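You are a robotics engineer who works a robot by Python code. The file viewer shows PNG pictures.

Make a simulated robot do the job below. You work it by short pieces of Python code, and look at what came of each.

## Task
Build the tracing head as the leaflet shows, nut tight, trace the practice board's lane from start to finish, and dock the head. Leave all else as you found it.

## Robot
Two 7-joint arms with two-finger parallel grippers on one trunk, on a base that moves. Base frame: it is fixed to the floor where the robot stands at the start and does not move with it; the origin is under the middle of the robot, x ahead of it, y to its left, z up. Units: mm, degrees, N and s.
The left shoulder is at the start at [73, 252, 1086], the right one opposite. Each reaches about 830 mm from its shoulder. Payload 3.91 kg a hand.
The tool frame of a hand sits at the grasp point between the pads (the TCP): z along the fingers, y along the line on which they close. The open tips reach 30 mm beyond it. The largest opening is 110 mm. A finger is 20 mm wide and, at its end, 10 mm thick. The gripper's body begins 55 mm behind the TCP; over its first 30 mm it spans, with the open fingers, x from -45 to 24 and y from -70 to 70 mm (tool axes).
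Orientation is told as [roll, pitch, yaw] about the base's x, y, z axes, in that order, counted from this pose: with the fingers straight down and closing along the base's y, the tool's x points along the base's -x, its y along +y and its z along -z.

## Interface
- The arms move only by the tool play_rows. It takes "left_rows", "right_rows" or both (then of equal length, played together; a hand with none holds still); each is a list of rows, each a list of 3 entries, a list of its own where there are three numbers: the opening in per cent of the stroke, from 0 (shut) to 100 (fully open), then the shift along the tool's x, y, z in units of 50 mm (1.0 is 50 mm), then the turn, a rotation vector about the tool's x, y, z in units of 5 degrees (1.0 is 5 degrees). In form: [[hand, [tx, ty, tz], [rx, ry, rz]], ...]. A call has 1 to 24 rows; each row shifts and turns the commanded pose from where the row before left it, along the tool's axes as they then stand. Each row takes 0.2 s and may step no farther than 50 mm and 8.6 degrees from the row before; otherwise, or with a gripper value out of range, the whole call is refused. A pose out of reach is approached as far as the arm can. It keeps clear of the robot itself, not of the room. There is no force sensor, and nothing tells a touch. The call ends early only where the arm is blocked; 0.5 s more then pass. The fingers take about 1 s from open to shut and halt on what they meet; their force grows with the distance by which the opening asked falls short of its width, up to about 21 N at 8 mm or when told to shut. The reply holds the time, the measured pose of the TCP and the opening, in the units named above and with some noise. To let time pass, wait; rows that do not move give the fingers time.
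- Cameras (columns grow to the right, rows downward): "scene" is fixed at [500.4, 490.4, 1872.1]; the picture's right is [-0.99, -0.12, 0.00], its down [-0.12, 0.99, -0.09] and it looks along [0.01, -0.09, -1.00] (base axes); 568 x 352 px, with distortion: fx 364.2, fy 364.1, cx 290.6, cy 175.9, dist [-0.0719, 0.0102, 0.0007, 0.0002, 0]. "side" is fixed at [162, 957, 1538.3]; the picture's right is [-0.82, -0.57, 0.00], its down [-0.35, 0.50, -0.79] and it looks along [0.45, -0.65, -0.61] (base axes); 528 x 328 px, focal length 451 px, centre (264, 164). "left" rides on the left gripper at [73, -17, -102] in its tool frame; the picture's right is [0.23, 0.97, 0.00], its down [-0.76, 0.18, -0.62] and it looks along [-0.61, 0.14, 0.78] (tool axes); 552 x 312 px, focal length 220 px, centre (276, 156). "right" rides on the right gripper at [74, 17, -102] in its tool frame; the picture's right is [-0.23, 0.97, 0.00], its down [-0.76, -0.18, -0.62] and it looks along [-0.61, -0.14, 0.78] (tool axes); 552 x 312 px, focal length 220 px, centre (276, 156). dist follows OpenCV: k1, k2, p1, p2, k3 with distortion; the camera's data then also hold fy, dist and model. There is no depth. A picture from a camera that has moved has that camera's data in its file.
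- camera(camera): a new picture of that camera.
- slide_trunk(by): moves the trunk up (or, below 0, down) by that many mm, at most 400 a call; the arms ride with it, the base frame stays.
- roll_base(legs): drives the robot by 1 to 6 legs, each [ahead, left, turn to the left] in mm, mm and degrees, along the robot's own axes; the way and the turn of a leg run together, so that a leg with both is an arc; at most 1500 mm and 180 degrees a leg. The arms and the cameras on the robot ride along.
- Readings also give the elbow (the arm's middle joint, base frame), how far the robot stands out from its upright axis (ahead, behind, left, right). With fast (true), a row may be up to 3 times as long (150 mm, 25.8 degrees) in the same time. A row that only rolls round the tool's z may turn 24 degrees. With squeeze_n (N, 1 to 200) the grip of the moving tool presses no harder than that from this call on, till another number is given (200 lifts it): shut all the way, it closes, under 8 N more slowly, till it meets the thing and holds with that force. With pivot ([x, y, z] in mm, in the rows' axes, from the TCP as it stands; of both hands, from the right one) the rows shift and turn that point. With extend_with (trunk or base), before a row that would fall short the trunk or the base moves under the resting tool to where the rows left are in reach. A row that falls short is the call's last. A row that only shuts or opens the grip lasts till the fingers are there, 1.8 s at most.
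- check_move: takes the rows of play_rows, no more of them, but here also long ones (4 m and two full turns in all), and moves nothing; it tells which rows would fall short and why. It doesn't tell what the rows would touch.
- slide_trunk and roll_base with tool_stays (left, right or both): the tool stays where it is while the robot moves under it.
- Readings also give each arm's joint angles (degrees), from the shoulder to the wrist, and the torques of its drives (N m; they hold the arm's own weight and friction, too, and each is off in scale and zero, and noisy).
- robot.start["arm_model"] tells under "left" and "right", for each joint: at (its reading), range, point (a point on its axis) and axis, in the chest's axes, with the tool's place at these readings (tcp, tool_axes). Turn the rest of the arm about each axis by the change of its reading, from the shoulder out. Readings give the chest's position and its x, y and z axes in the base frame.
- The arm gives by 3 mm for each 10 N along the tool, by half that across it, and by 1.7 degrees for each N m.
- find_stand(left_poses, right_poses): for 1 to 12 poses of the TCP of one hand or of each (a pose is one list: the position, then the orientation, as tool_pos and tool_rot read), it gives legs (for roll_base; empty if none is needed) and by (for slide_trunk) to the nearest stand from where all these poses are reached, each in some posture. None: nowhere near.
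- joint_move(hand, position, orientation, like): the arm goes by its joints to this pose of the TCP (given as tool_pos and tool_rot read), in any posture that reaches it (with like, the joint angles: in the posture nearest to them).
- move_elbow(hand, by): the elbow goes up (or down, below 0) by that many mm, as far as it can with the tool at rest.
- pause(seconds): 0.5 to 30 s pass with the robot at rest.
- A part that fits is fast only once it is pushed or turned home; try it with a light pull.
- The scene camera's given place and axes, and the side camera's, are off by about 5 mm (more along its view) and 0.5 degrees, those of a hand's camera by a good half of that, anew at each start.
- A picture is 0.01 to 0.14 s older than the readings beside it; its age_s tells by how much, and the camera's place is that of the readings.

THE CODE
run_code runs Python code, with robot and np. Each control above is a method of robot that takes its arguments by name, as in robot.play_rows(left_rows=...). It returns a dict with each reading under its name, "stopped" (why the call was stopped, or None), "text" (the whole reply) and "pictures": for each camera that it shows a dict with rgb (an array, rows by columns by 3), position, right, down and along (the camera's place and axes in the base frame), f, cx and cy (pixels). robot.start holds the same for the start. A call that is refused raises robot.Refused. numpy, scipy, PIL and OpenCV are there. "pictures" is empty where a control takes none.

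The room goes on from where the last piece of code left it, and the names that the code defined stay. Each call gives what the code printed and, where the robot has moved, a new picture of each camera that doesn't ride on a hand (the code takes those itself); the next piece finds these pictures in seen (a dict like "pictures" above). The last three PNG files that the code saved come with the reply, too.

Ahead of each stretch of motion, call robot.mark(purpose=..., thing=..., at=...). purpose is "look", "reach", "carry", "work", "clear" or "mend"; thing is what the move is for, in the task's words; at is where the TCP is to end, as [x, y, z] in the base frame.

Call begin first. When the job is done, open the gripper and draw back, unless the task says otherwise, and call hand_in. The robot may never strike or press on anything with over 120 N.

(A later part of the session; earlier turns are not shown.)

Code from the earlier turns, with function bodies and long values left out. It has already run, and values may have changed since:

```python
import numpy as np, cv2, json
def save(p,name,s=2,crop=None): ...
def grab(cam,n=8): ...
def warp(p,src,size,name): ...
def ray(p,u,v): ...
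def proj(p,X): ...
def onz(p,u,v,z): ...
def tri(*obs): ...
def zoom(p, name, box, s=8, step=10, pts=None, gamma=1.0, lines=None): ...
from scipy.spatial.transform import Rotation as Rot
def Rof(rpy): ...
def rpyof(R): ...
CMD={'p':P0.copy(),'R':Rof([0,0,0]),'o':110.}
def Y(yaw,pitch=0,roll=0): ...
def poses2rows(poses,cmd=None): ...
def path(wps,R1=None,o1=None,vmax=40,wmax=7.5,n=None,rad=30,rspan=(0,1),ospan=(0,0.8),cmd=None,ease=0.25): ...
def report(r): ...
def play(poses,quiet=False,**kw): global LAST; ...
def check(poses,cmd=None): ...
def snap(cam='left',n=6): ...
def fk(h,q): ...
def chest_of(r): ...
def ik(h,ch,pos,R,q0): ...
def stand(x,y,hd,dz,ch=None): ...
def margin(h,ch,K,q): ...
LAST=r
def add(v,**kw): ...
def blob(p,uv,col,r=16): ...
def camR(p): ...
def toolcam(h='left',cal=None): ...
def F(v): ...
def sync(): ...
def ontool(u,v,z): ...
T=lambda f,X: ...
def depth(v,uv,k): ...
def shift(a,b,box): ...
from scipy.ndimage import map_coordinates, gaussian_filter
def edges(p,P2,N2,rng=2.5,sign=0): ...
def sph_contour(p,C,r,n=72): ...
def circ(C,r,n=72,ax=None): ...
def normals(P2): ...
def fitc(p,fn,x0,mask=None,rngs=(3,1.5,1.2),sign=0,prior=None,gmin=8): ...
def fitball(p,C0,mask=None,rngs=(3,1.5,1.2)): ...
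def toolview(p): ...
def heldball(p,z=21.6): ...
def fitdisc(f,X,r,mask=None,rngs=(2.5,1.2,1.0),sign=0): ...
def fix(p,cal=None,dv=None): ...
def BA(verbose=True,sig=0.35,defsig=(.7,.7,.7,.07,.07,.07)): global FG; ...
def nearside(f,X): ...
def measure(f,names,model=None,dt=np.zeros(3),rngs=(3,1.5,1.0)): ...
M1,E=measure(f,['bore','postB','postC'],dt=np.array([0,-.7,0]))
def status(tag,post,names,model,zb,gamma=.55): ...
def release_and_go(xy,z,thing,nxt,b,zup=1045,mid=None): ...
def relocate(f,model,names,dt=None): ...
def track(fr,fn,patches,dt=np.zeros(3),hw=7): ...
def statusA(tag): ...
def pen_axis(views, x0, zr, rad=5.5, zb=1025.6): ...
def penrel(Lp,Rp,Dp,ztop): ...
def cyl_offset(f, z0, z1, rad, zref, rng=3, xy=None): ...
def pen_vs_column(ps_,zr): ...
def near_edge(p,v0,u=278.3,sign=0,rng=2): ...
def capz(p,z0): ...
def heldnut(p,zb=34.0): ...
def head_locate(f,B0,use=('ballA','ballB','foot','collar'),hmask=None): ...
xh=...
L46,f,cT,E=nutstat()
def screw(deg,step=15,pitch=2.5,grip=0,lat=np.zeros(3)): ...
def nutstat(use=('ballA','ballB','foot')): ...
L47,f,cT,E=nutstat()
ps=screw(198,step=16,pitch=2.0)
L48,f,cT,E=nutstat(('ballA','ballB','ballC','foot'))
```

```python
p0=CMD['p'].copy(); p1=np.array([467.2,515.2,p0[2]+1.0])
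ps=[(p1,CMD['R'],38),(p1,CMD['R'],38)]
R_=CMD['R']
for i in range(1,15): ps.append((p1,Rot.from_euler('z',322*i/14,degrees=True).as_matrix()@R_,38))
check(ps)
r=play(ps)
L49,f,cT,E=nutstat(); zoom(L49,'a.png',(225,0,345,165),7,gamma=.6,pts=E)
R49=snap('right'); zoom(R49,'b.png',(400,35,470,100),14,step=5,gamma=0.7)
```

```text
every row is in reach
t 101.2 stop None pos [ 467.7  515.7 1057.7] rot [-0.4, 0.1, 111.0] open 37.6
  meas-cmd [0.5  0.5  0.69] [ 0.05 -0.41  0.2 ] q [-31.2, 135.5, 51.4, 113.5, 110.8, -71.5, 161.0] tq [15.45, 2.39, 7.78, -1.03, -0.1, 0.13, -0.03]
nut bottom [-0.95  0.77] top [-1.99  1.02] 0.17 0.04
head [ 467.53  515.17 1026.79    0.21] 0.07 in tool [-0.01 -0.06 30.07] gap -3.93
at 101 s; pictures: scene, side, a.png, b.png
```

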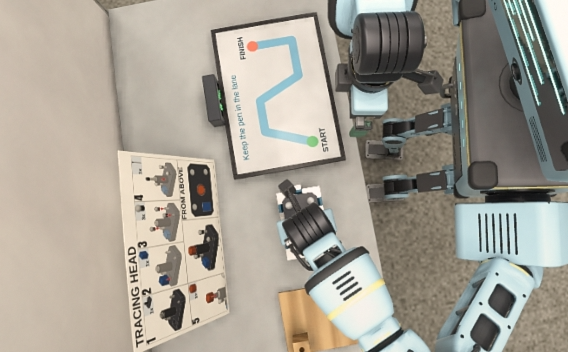

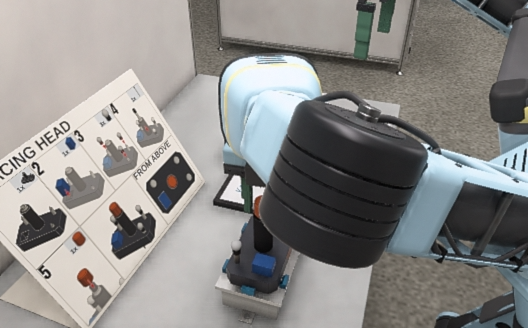

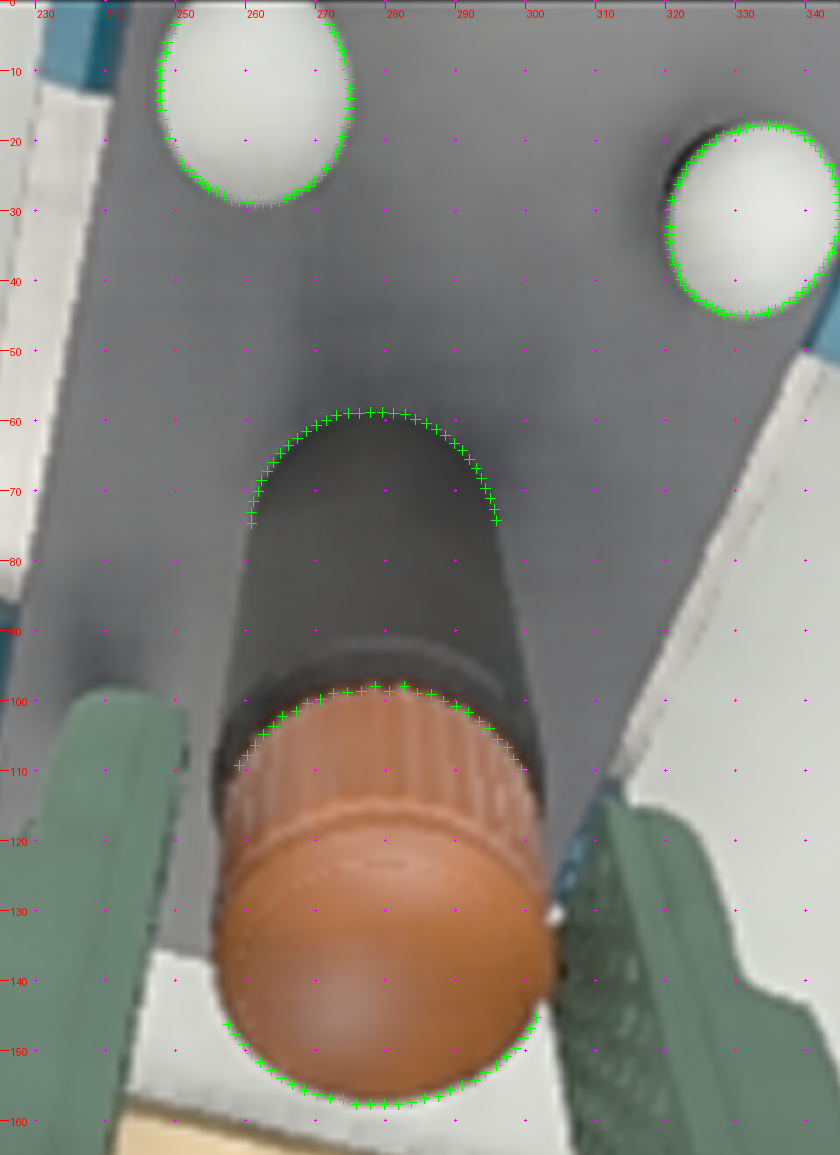

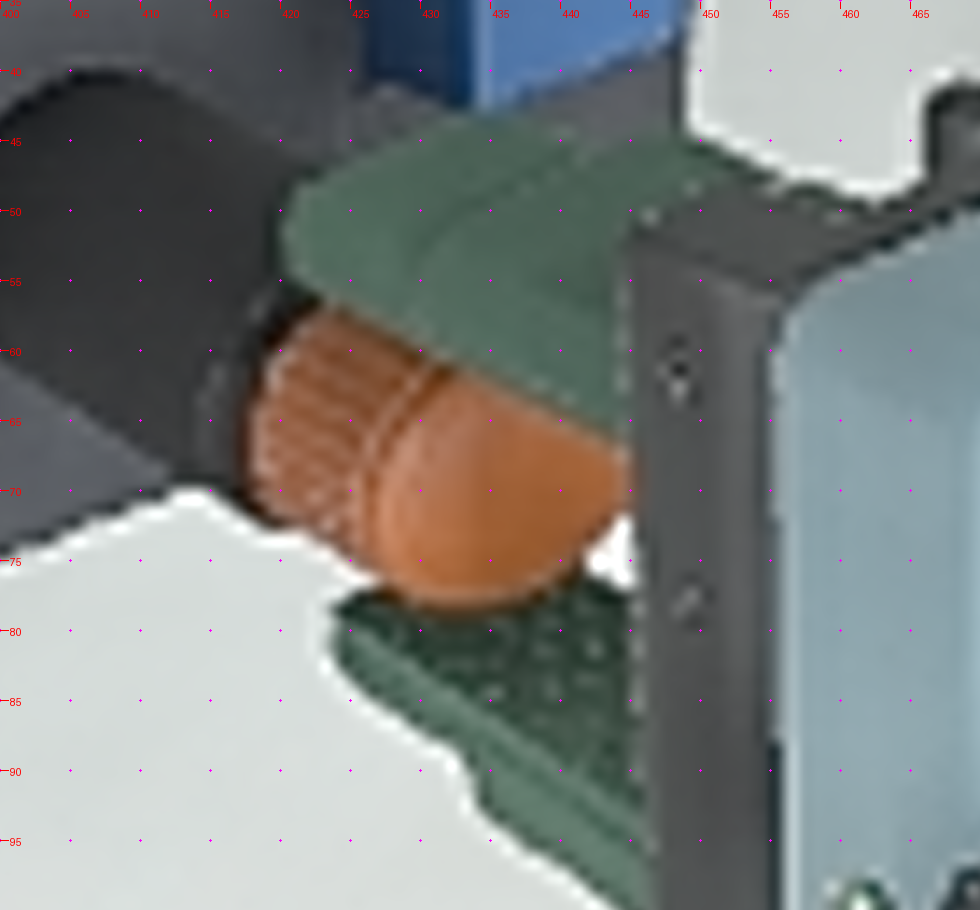

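```python
def nutgap(p):
    # pixels between the column's shoulder and the nut's lower edge, and the ribs' phase
    a=p['rgb']; red=(a[85:105,275:284,0]-a[85:105,275:284,2]).mean(1); i=np.argmax(red>0.5*red[-3:].mean())
    return round(85+i-.5+(0.5*red[-3:].mean()-red[i-1])/(red[i]-red[i-1]),2)
pA=CMD['p']+[0,0,-0.6]
r=play([(pA,CMD['R'],0)],quiet=True)
L50=snap('left')
r=play(screw(160,step=16,pitch=1.3))
L51=snap('left'); print('pattern',shift(L50,L51,(264,101,296,112)))
tq=LAST['left_joint torques'][6]
if tq>-0.2:
    r=play(screw(160,step=16,pitch=1.3))
L52,f,cT,E=nutstat(('ballA','ballB','ballC','foot')); print('pattern',shift(L50,L52,(264,101,296,112)))
zoom(L50,'a.png',(250,82,310,122),14,step=5,gamma=.6); zoom(L51,'b.png',(250,82,310,122),14,step=5,gamma=.6); zoom(L52,'c.png',(250,82,310,122),14,step=5,gamma=.6)
```

```text
t 104.3 stop None pos [ 467.5  515.6 1055.7] rot [-0.2, 0.0, -49.2] open 28.8
  meas-cmd [ 0.3   0.4  -0.14] [-0.13  0.15 -0.  ] q [-42.1, 131.0, 65.3, 113.5, 105.0, -80.0, 3.7] tq [15.38, 2.77, 8.37, -0.79, -0.15, -0.1, -0.03]
pattern (array([-0.05, -0.4 ]), 0.908)
t 106.7 stop None pos [ 467.7  515.9 1055.2] rot [0.3, 0.0, 150.5] open 28.8
  meas-cmd [ 0.5   0.7  -0.06] [-0.26  0.15 -0.3 ] q [-49.9, 128.9, 76.1, 113.5, 101.5, -86.3, -155.4] tq [15.17, 0.88, 8.4, -1.25, -0.76, -0.25, -0.14]
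nut bottom [-1.37  0.4 ] top [-2.41  0.72] 0.08 0.03
head [ 466.82  515.06 1026.11   -1.33] 0.17 in tool [-0.36 -0.1  29.55] gap -4.45
pattern (array([ 0.04, -0.34]), 0.937)
at 107 s; pictures: scene, side, a.png, b.png, c.png
```

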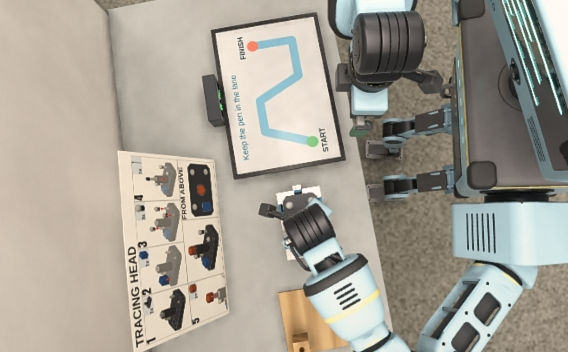

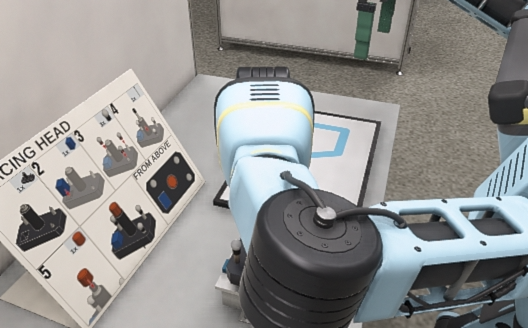

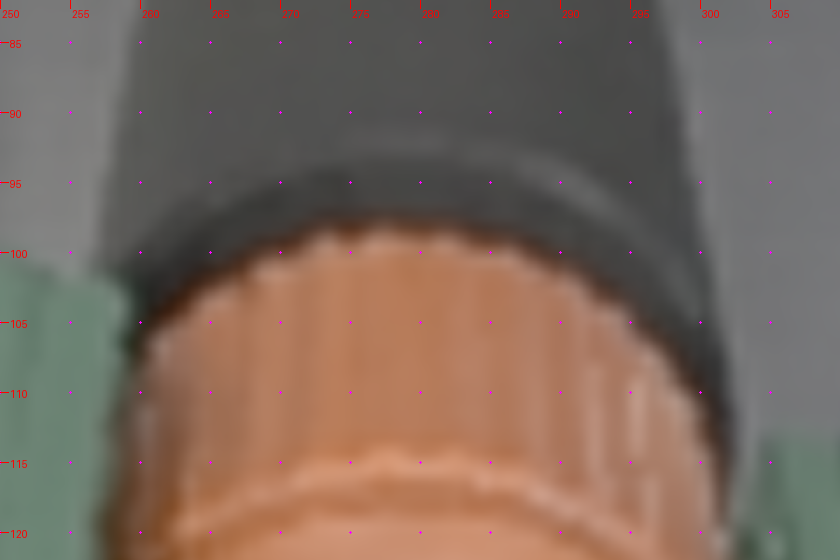

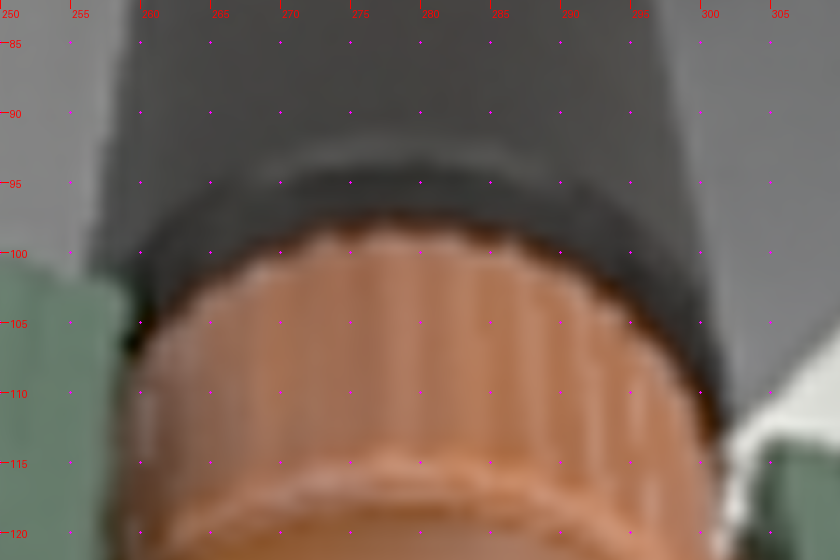

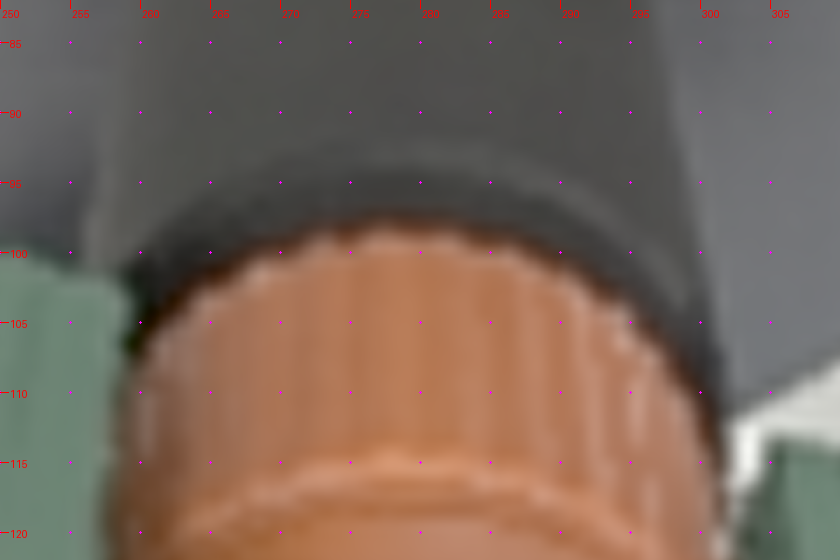

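```python
def rewind(deg,p1):
    ps=[(p1,CMD['R'],38),(p1,CMD['R'],38)]; R_=CMD['R']; n=int(np.ceil(deg/23.5))
    for i in range(1,n+1): ps.append((p1,Rot.from_euler('z',deg*i/n,degrees=True).as_matrix()@R_,38))
    ps.append((p1,ps[-1][1],0))
    return play(ps)
r=rewind(320,np.array([467.1,515.2,CMD['p'][2]+0.3]))
L53=snap('left'); heldnut(L53)
r=play(screw(112,step=16,pitch=1.4))
L54=snap('left'); print('pattern',shift(L53,L54,(264,101,296,112)))
zoom(L53,'a.png',(250,82,310,122),14,step=5,gamma=.6); zoom(L54,'b.png',(250,82,310,122),14,step=5,gamma=.6)
```

```text
t 111.0 stop None pos [ 466.5  517.3 1053. ] rot [0.0, -0.1, 111.0] open 28.9
  meas-cmd [-0.6   2.1  -2.56] [0.09 0.04 0.2 ] q [-32.9, 134.8, 52.7, 113.5, 110.0, -72.3, 161.4] tq [15.79, 2.18, 8.38, -1.47, -0.24, 0.15, -0.13]
nut bottom [-0.08  0.53] top [-1.45  0.89] 0.18 0.07
t 112.9 stop None pos [ 467.8  515.6 1054.2] rot [-0.2, -0.2, -1.3] open 28.8
  meas-cmd [ 0.7   0.4  -0.92] [-0.2 -0.2 -0.1] q [-41.2, 131.5, 63.1, 113.4, 105.1, -78.4, 51.2] tq [15.86, 1.81, 7.83, -0.57, -0.05, -0.51, -0.02]
pattern (array([ 0.2 , -0.44]), 0.816)
at 113 s; pictures: scene, side, a.png, b.png
```

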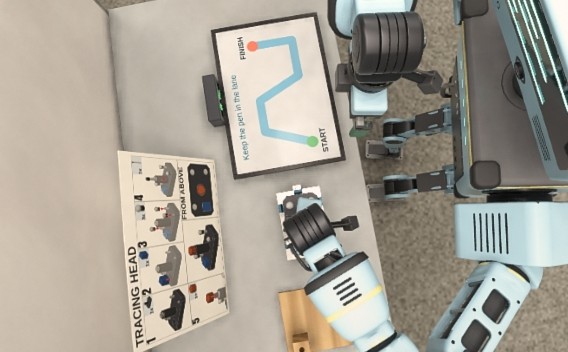

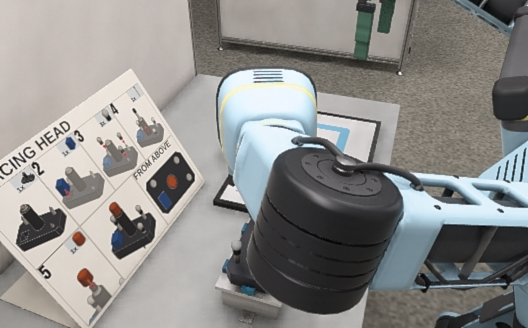

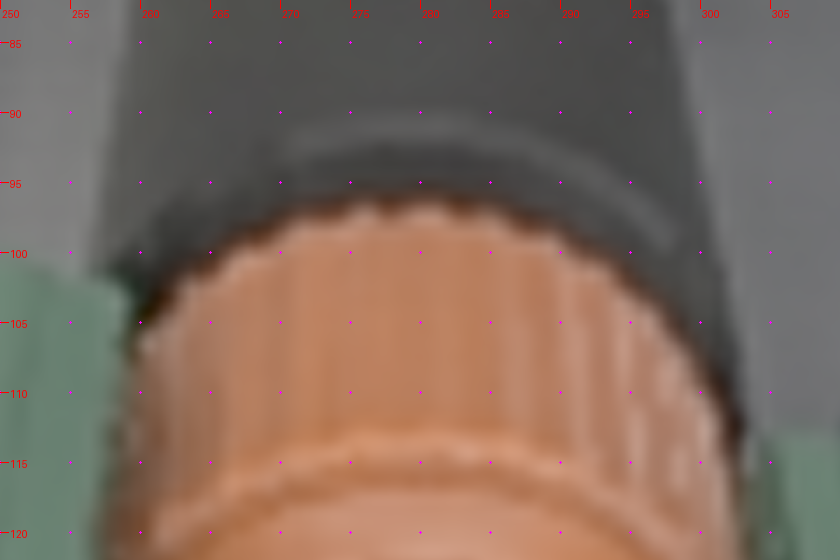

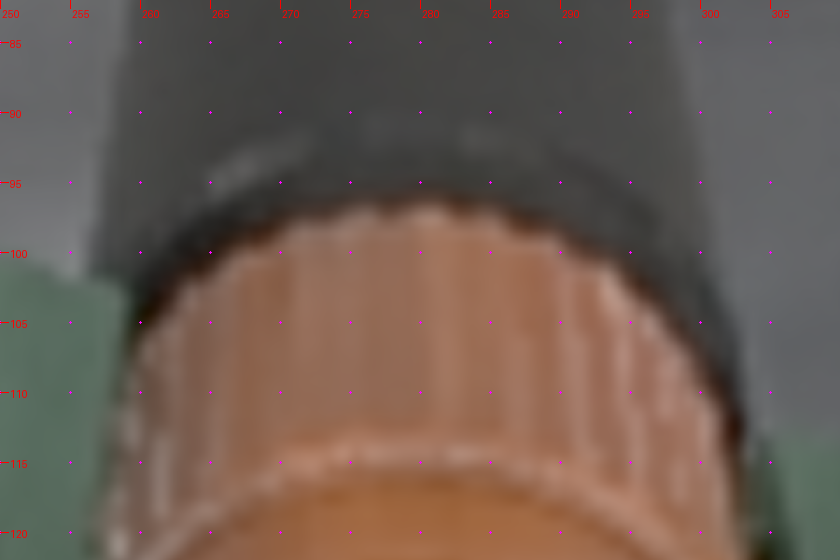

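```python
r=play(screw(208,step=16,pitch=1.4,lat=np.array([0,0,-1.0])))
L55,f,cT,E=nutstat(('ballA','ballB','ballC','foot')); print('pattern',shift(L53,L55,(264,101,296,112)))
zoom(L55,'a.png',(250,82,310,122),14,step=5,gamma=.6); zoom(L55,'b.png',(185,0,400,185),6,gamma=.6,pts=E)
```

```text
t 116.0 stop None pos [ 466.4  516.2 1053.2] rot [0.1, 0.0, 150.9] open 28.8
  meas-cmd [-0.7   1.   -0.11] [-0.09  0.05  0.1 ] q [-49.7, 129.0, 74.7, 113.6, 101.4, -85.2, -155.1] tq [14.56, 1.47, 8.24, -1.19, -0.52, 0.21, -0.13]
nut bottom [-0.16  0.56] top [-1.49  0.92] 0.1 0.08
head [ 467.22  514.98 1025.68   -0.18] 0.17 in tool [ 1.21 -0.05 27.52] gap -6.48
pattern (array([0.04, 0.13]), 0.87)
at 116 s; pictures: scene, side, a.png, b.png
```

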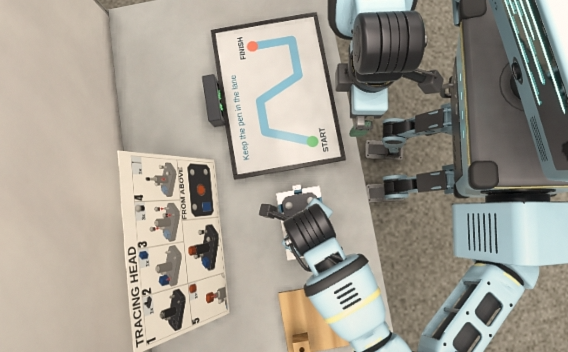

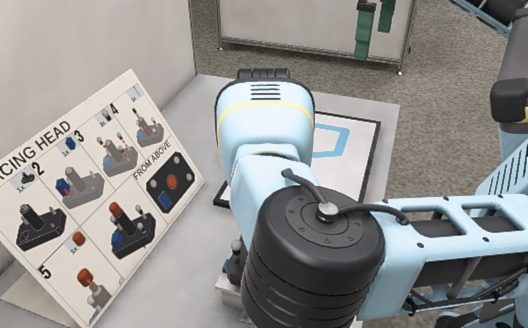

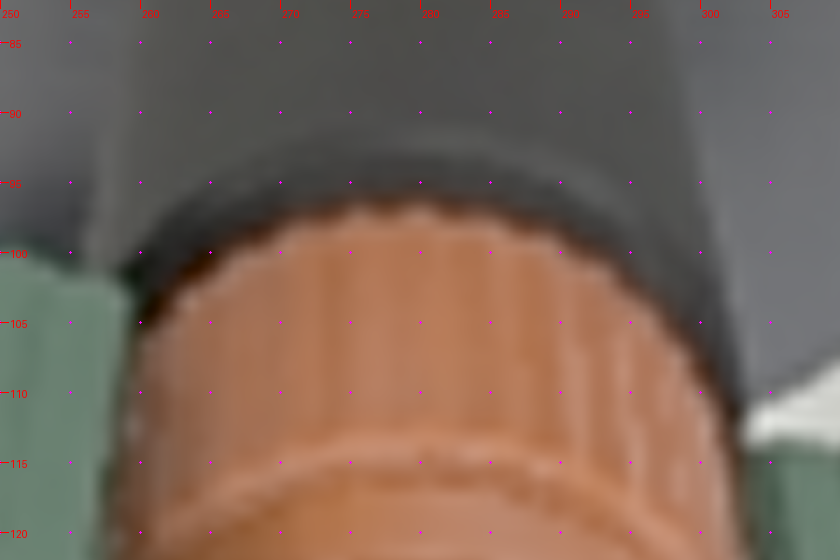

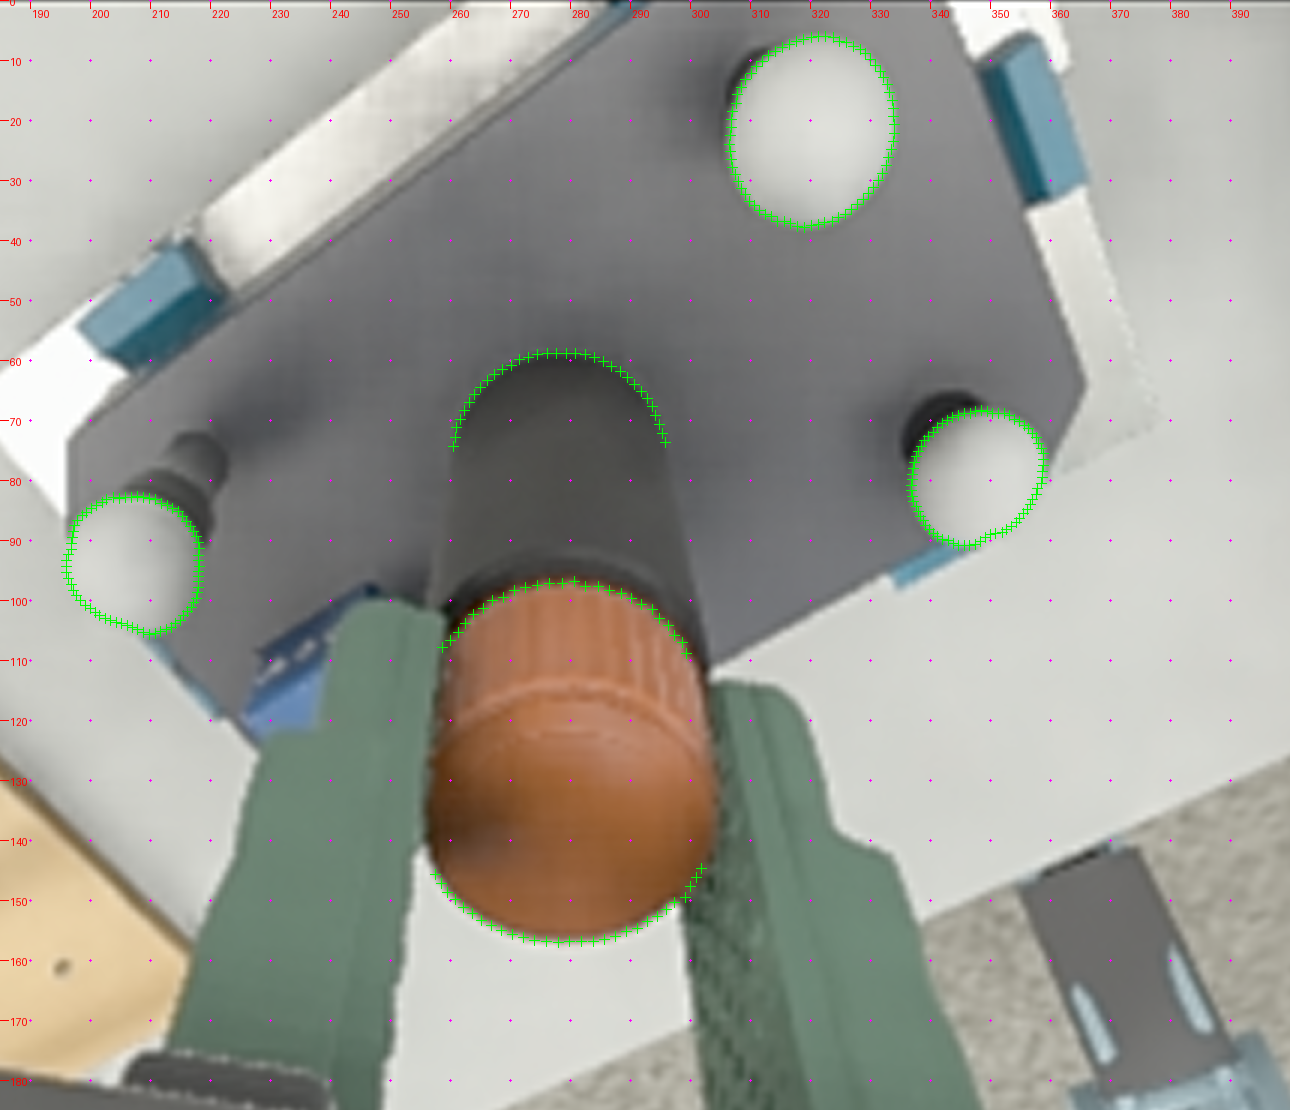

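```python
f13=F('L13'); x,E,e=fitc(f13,lambda y:circ([M1['bore'][0],M1['bore'][1],y[0]],y[1]),[1016,17.],mask=lambda P,N:N[:,1]>0.2,rngs=(4,2,1)); print('shoulder z,r',x)
def ribs(p):
    # profile of the nut's toothed lower edge
    a=p['rgb']; red=a[...,0]-a[...,2]; out=[]
    for u in range(266,293):
        c=red[88:112,u]; h=0.5*np.median(c[-5:]); i=np.argmax(c>h); out.append(88+i-1+(h-c[i-1])/(c[i]-c[i-1]))
    out=np.array(out); uu=np.arange(len(out)); return out-np.polyval(np.polyfit(uu,out,4),uu)
print([round(np.corrcoef(ribs(a),ribs(b))[0,1],2) for a,b in((L46,L47),(L46,L48),(L50,L51),(L50,L52),(L53,L54),(L53,L55),(L46,L50),(L50,L53))])
def stroke():
    global La,Lb
    rewind(320,np.array([467.1,515.2,CMD['p'][2]+0.7])); La=snap('left')
    for k in range(2):
        play(screw(160,step=18,pitch=1.5,lat=np.array([0,0,-0.7*(k==0)]))); Lb=snap('left')
        cc=np.corrcoef(ribs(La),ribs(Lb))[0,1]; tq=LAST['left_joint torques'][6]; print('ribs',round(cc,2),'tq',tq)
        if tq<-0.21 or cc<0.6: return True
    return False
done=stroke(); print(done)
zoom(La,'a.png',(250,82,310,122),14,step=5,gamma=.6); zoom(Lb,'b.png',(250,82,310,122),14,step=5,gamma=.6)
```

```text
shoulder z,r [1016.03539968   17.02546373]
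[np.float64(0.6), np.float64(0.62), np.float64(0.81), np.float64(0.84), np.float64(0.66), np.float64(0.47), np.float64(-0.39), np.float64(-0.57)]
t 120.3 stop None pos [ 466.6  517.7 1052.2] rot [0.0, -0.1, 111.3] open 28.5
  meas-cmd [-0.5   2.5  -1.81] [0.09 0.04 0.5 ] q [-32.5, 134.7, 52.8, 113.8, 109.8, -72.4, 161.9] tq [15.0, 2.51, 8.03, -0.6, -0.02, 0.11, -0.08]
t 122.5 stop None pos [ 466.1  515.8 1052. ] rot [-0.1, -0.1, -49.2] open 28.4
  meas-cmd [-1.    0.6  -0.65] [-0.14  0.01 -0.  ] q [-41.8, 131.0, 65.3, 113.6, 105.0, -79.9, 3.6] tq [13.62, 1.76, 7.67, -0.14, -0.02, 0.03, -0.1]
ribs 0.69 tq -0.1
t 124.8 stop None pos [ 465.7  516.  1051.6] rot [-0.1, 0.0, 150.6] open 28.4
  meas-cmd [-1.4   0.8  -0.38] [ 0.09 -0.05 -0.2 ] q [-50.5, 129.0, 75.7, 113.7, 100.9, -85.8, -155.0] tq [15.0, 1.34, 8.23, -0.95, -0.6, 0.27, -0.12]
ribs 0.68 tq -0.12
False
at 125 s; pictures: scene, side, a.png, b.png
```

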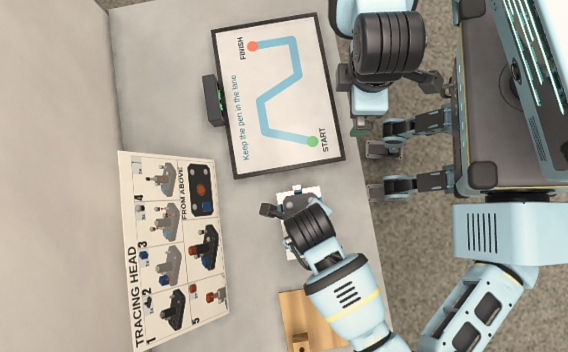

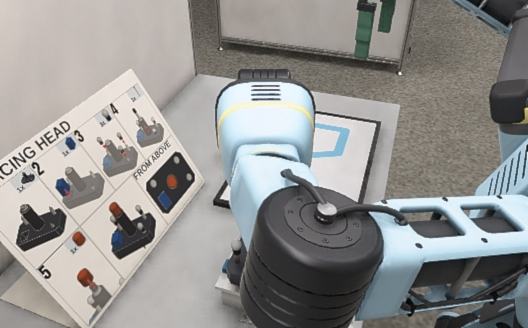

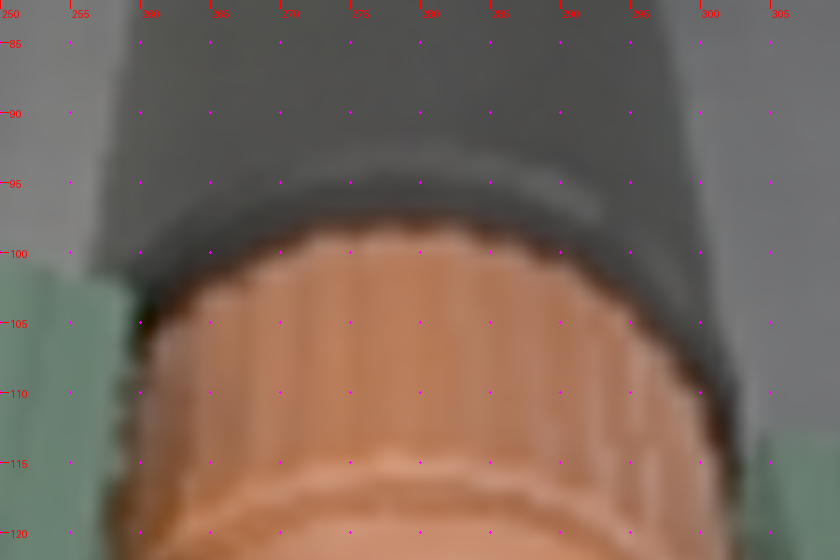

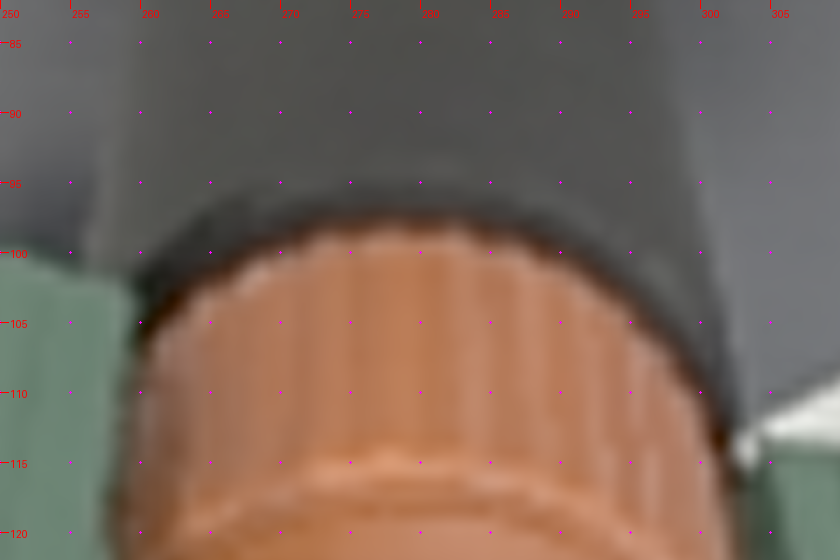

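```python
def stroke(z=1053.2):
    global La,Lb
    rewind(320,np.array([467.1,515.2,z])); La=snap('left')
    for k in range(2):
        play(screw(160,step=18,pitch=1.5,lat=np.array([0,0,-0.9*(k==0)]))); Lb=snap('left')
        cc=np.corrcoef(ribs(La),ribs(Lb))[0,1]; tq=LAST['left_joint torques'][6]; print('ribs',round(cc,2),'tq',tq)
        if tq<-0.19 or cc<0.35: return True
    return False
done=stroke(); print(done)
zoom(La,'a.png',(250,82,310,122),14,step=5,gamma=.6); zoom(Lb,'b.png',(250,82,310,122),14,step=5,gamma=.6)
```

```text
t 128.8 stop None pos [ 465.7  516.4 1051.2] rot [-0.4, 0.0, 111.2] open 28.9
  meas-cmd [-1.4  1.2 -2. ] [ 0.14 -0.37  0.4 ] q [-32.8, 134.8, 52.6, 114.0, 109.5, -72.0, 162.1] tq [14.8, 2.32, 8.2, -0.86, -0.09, 0.08, -0.11]
t 131.0 stop None pos [ 465.7  516.2 1050.2] rot [-0.1, -0.1, -49.0] open 28.9
  meas-cmd [-1.4   1.   -1.43] [-0.14  0.01  0.2 ] q [-43.6, 130.8, 66.1, 113.5, 104.0, -80.0, 4.0] tq [13.99, 0.77, 7.41, -0.27, -0.2, -0.4, -0.15]
ribs 0.38 tq -0.15
t 133.3 stop None pos [ 468.3  516.7 1048.8] rot [0.3, 0.1, 150.7] open 29.0
  meas-cmd [ 1.2   1.5  -2.17] [-0.31  0.06 -0.1 ] q [-49.9, 128.9, 75.6, 113.8, 101.0, -85.5, -155.0] tq [15.39, 0.83, 8.24, -0.9, -0.68, -0.36, -0.28]
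ribs -0.14 tq -0.28
True
at 133 s; pictures: scene, side, a.png, b.png
```

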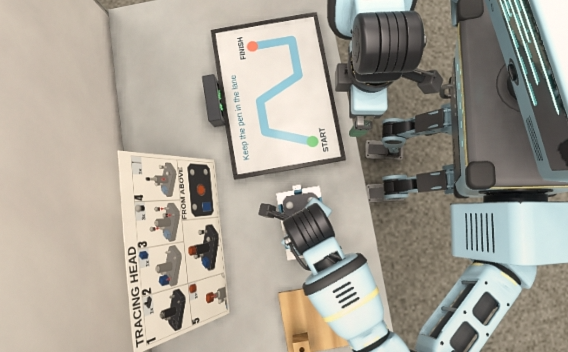

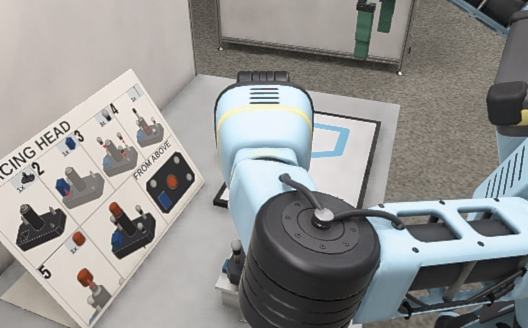

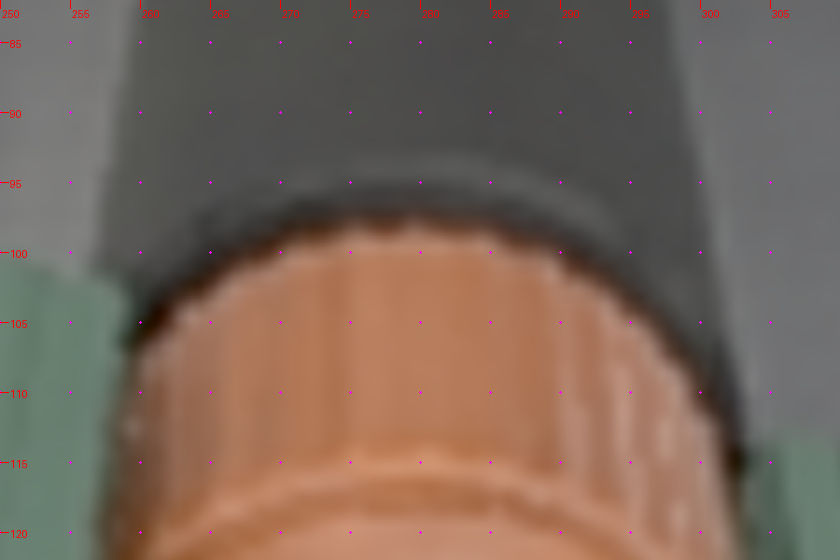

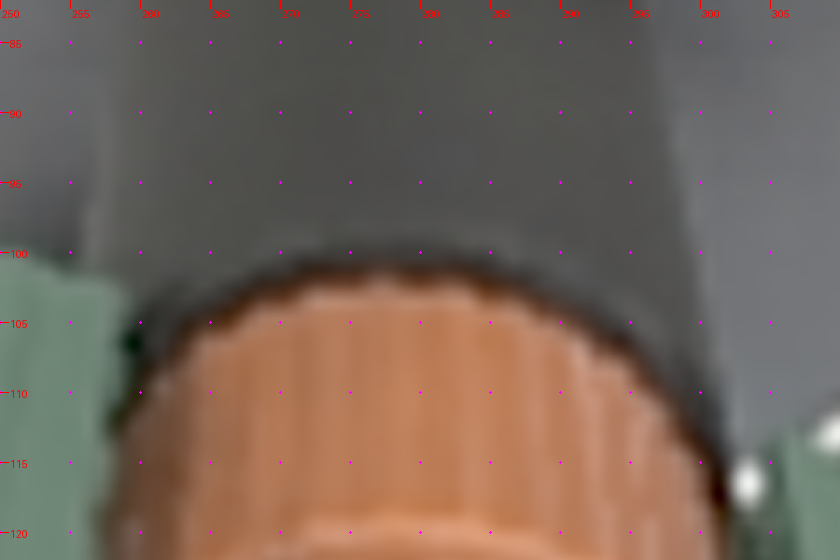

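```python
L56=snap('left'); f=fix(L56); x,E,e=head_locate(f,xh[:3],('ballA','ballB','ballC','foot')); print(x.round(2),e,T(f,x[:3]).round(2))
t=toolview(L56)
for zb_ in(34,32,30):
    xb,E1,e=fitc(t,lambda y:circ([y[0],y[1],zb_],15.03),[-2,0],mask=lambda P,N:N[:,1]<-0.4,rngs=(4,2,1)); xt,E2,e2=fitc(t,lambda y:circ([y[0],y[1],zb_-23.2],14.57),[-2,0],mask=lambda P,N:N[:,1]>0.4,rngs=(4,2,1)); print(zb_,xb.round(2),xt.round(2))
zoom(L56,'a.png',(185,0,400,185),6.5,gamma=.6,pts=list(E)+list(E1)+list(E2))
R56=snap('right'); zoom(R56,'b.png',(330,0,480,110),9,gamma=0.7)
```

```text
[ 467.18  515.51 1025.55   -1.7 ] 0.17082122988076812 [-1.04 -0.16 23.44]
34 [-3.77  0.87] [-6.35  1.37]
32 [-2.89  0.68] [-4.66  0.95]
30 [-2.04  0.37] [-2.96  0.57]
at 133 s; pictures: a.png, b.png
```

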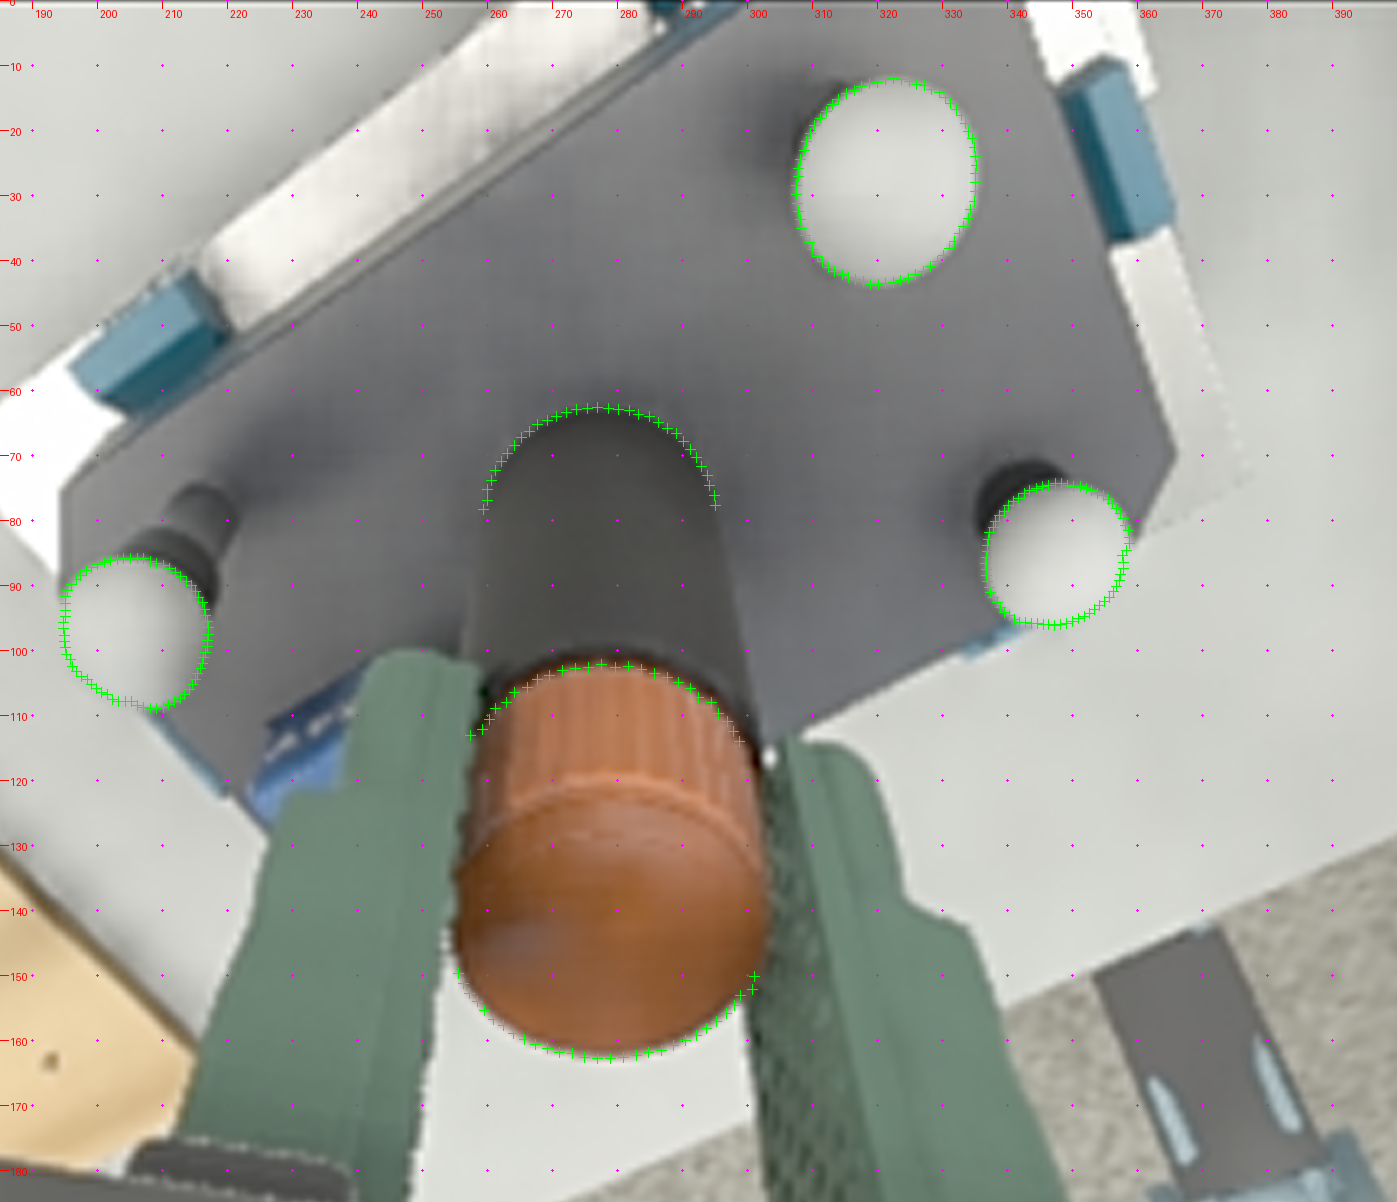

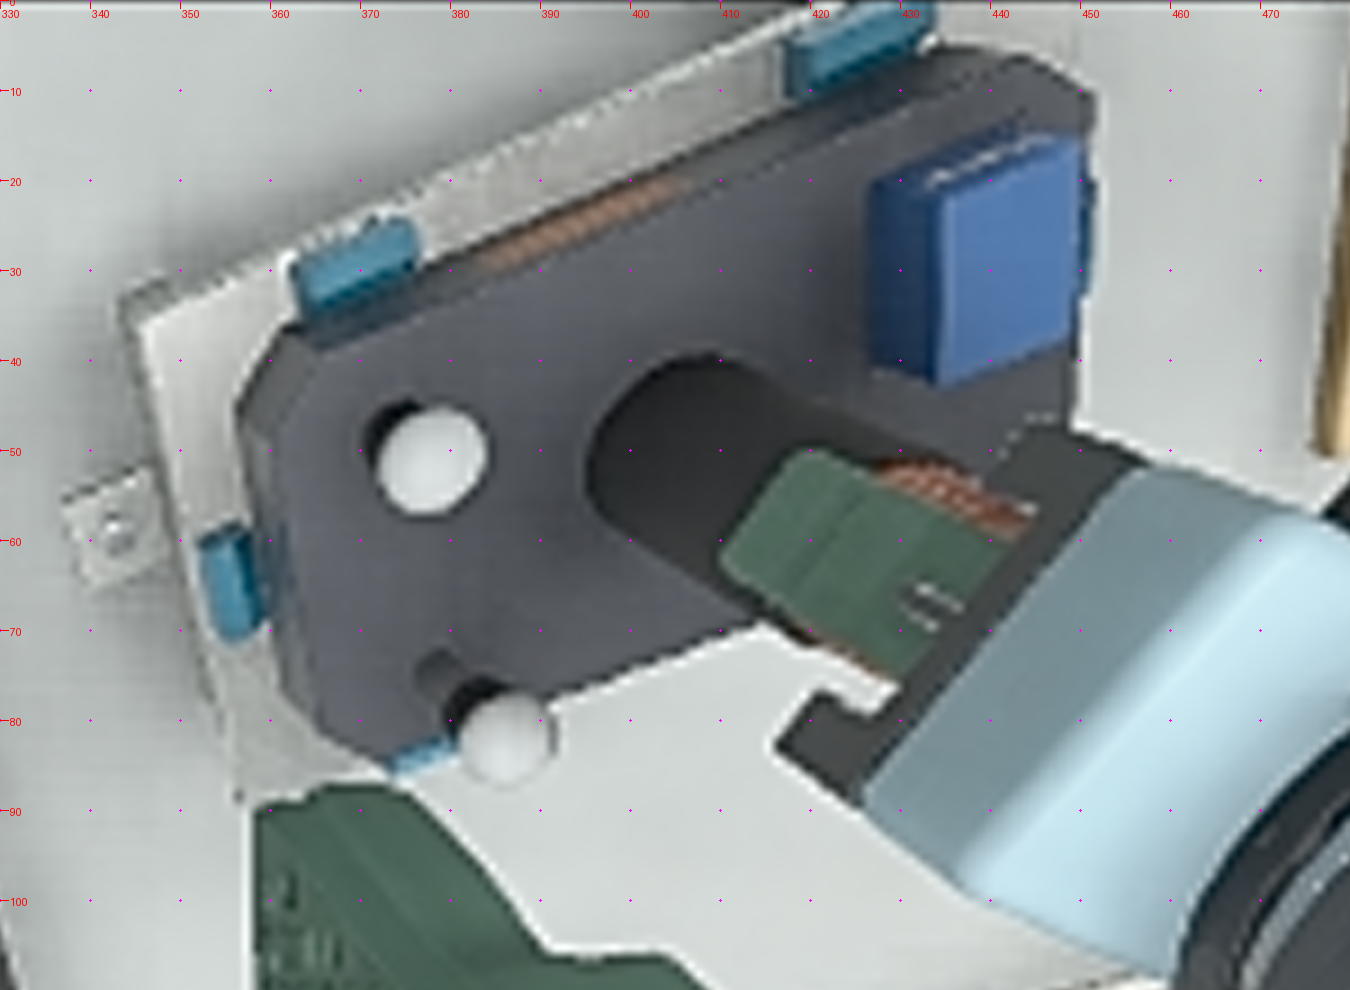

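```python
def ribphase(p,cx=-2.0,cy=0.35,zb_=30.):
    t=toolview(p); ang=np.radians(np.arange(-58,32,0.25)); prof=[]
    for dz in np.arange(3,17,1.):
        X=np.c_[cx+15*np.cos(ang),cy+15*np.sin(ang),np.full(len(ang),zb_-dz)]; q=proj(t,X)
        prof.append(map_coordinates(p['rgb'].mean(2),[q[:,1]-.5,q[:,0]-.5],order=3))
    pr=np.mean(prof,0); pr=pr-gaussian_filter(pr,20); return np.degrees(ang),pr
a,pr0=ribphase(L56)
amp={n:abs(np.sum(pr0*np.exp(1j*np.radians(a)*n))) for n in range(20,60)}; NR=max(amp,key=amp.get); print('ribs',NR,sorted(amp.items(),key=lambda kv:-kv[1])[:4])
def ph(p): a,pr=ribphase(p); return np.degrees(np.angle(np.sum(pr*np.exp(1j*np.radians(a)*NR))))/NR
print('phase',round(ph(L56),2))
PS=[]
for k in range(2):
    r=play(screw(4,step=2,pitch=0)); p=snap('left'); PS.append(p); f=fix(p); x,E,e=head_locate(f,xh[:3],('ballA','ballB','ballC','foot'))
    print('phase',round(ph(p),2),'head',x.round(2))
zoom(L56,'a.png',(250,90,310,130),14,step=5,gamma=.8); zoom(PS[0],'b.png',(250,90,310,130),14,step=5,gamma=.8); zoom(PS[1],'c.png',(250,90,310,130),14,step=5,gamma=.8)
```

```text
ribs 32 [(32, np.float64(751.1789217109047)), (31, np.float64(736.6727754476219)), (33, np.float64(627.3257916559281)), (30, np.float64(559.1468834102275))]
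phase -1.67
t 133.9 stop None pos [ 468.6  516.4 1048.8] rot [0.1, 0.1, 147.0] open 28.8
  meas-cmd [ 1.5   1.2  -2.17] [-0.14 -0.03  0.2 ] q [-50.0, 129.0, 75.5, 113.6, 101.1, -85.5, -158.9] tq [15.4, 0.72, 8.31, -0.82, -0.65, -0.4, -0.22]
phase -5.11 head [ 466.99  515.32 1025.92   -2.14]
t 134.6 stop None pos [ 468.   516.2 1048.5] rot [0.1, 0.0, 143.0] open 28.1
  meas-cmd [ 0.9   1.   -2.47] [-0.08  0.06  0.2 ] q [-49.9, 129.1, 75.4, 113.8, 101.0, -85.6, -162.5] tq [16.81, 0.21, 9.24, -0.33, -0.33, -0.38, -0.24]
phase 1.78 head [ 467.08  515.97 1025.76   -0.85]
at 135 s; pictures: scene, side, a.png, b.png, c.png
```

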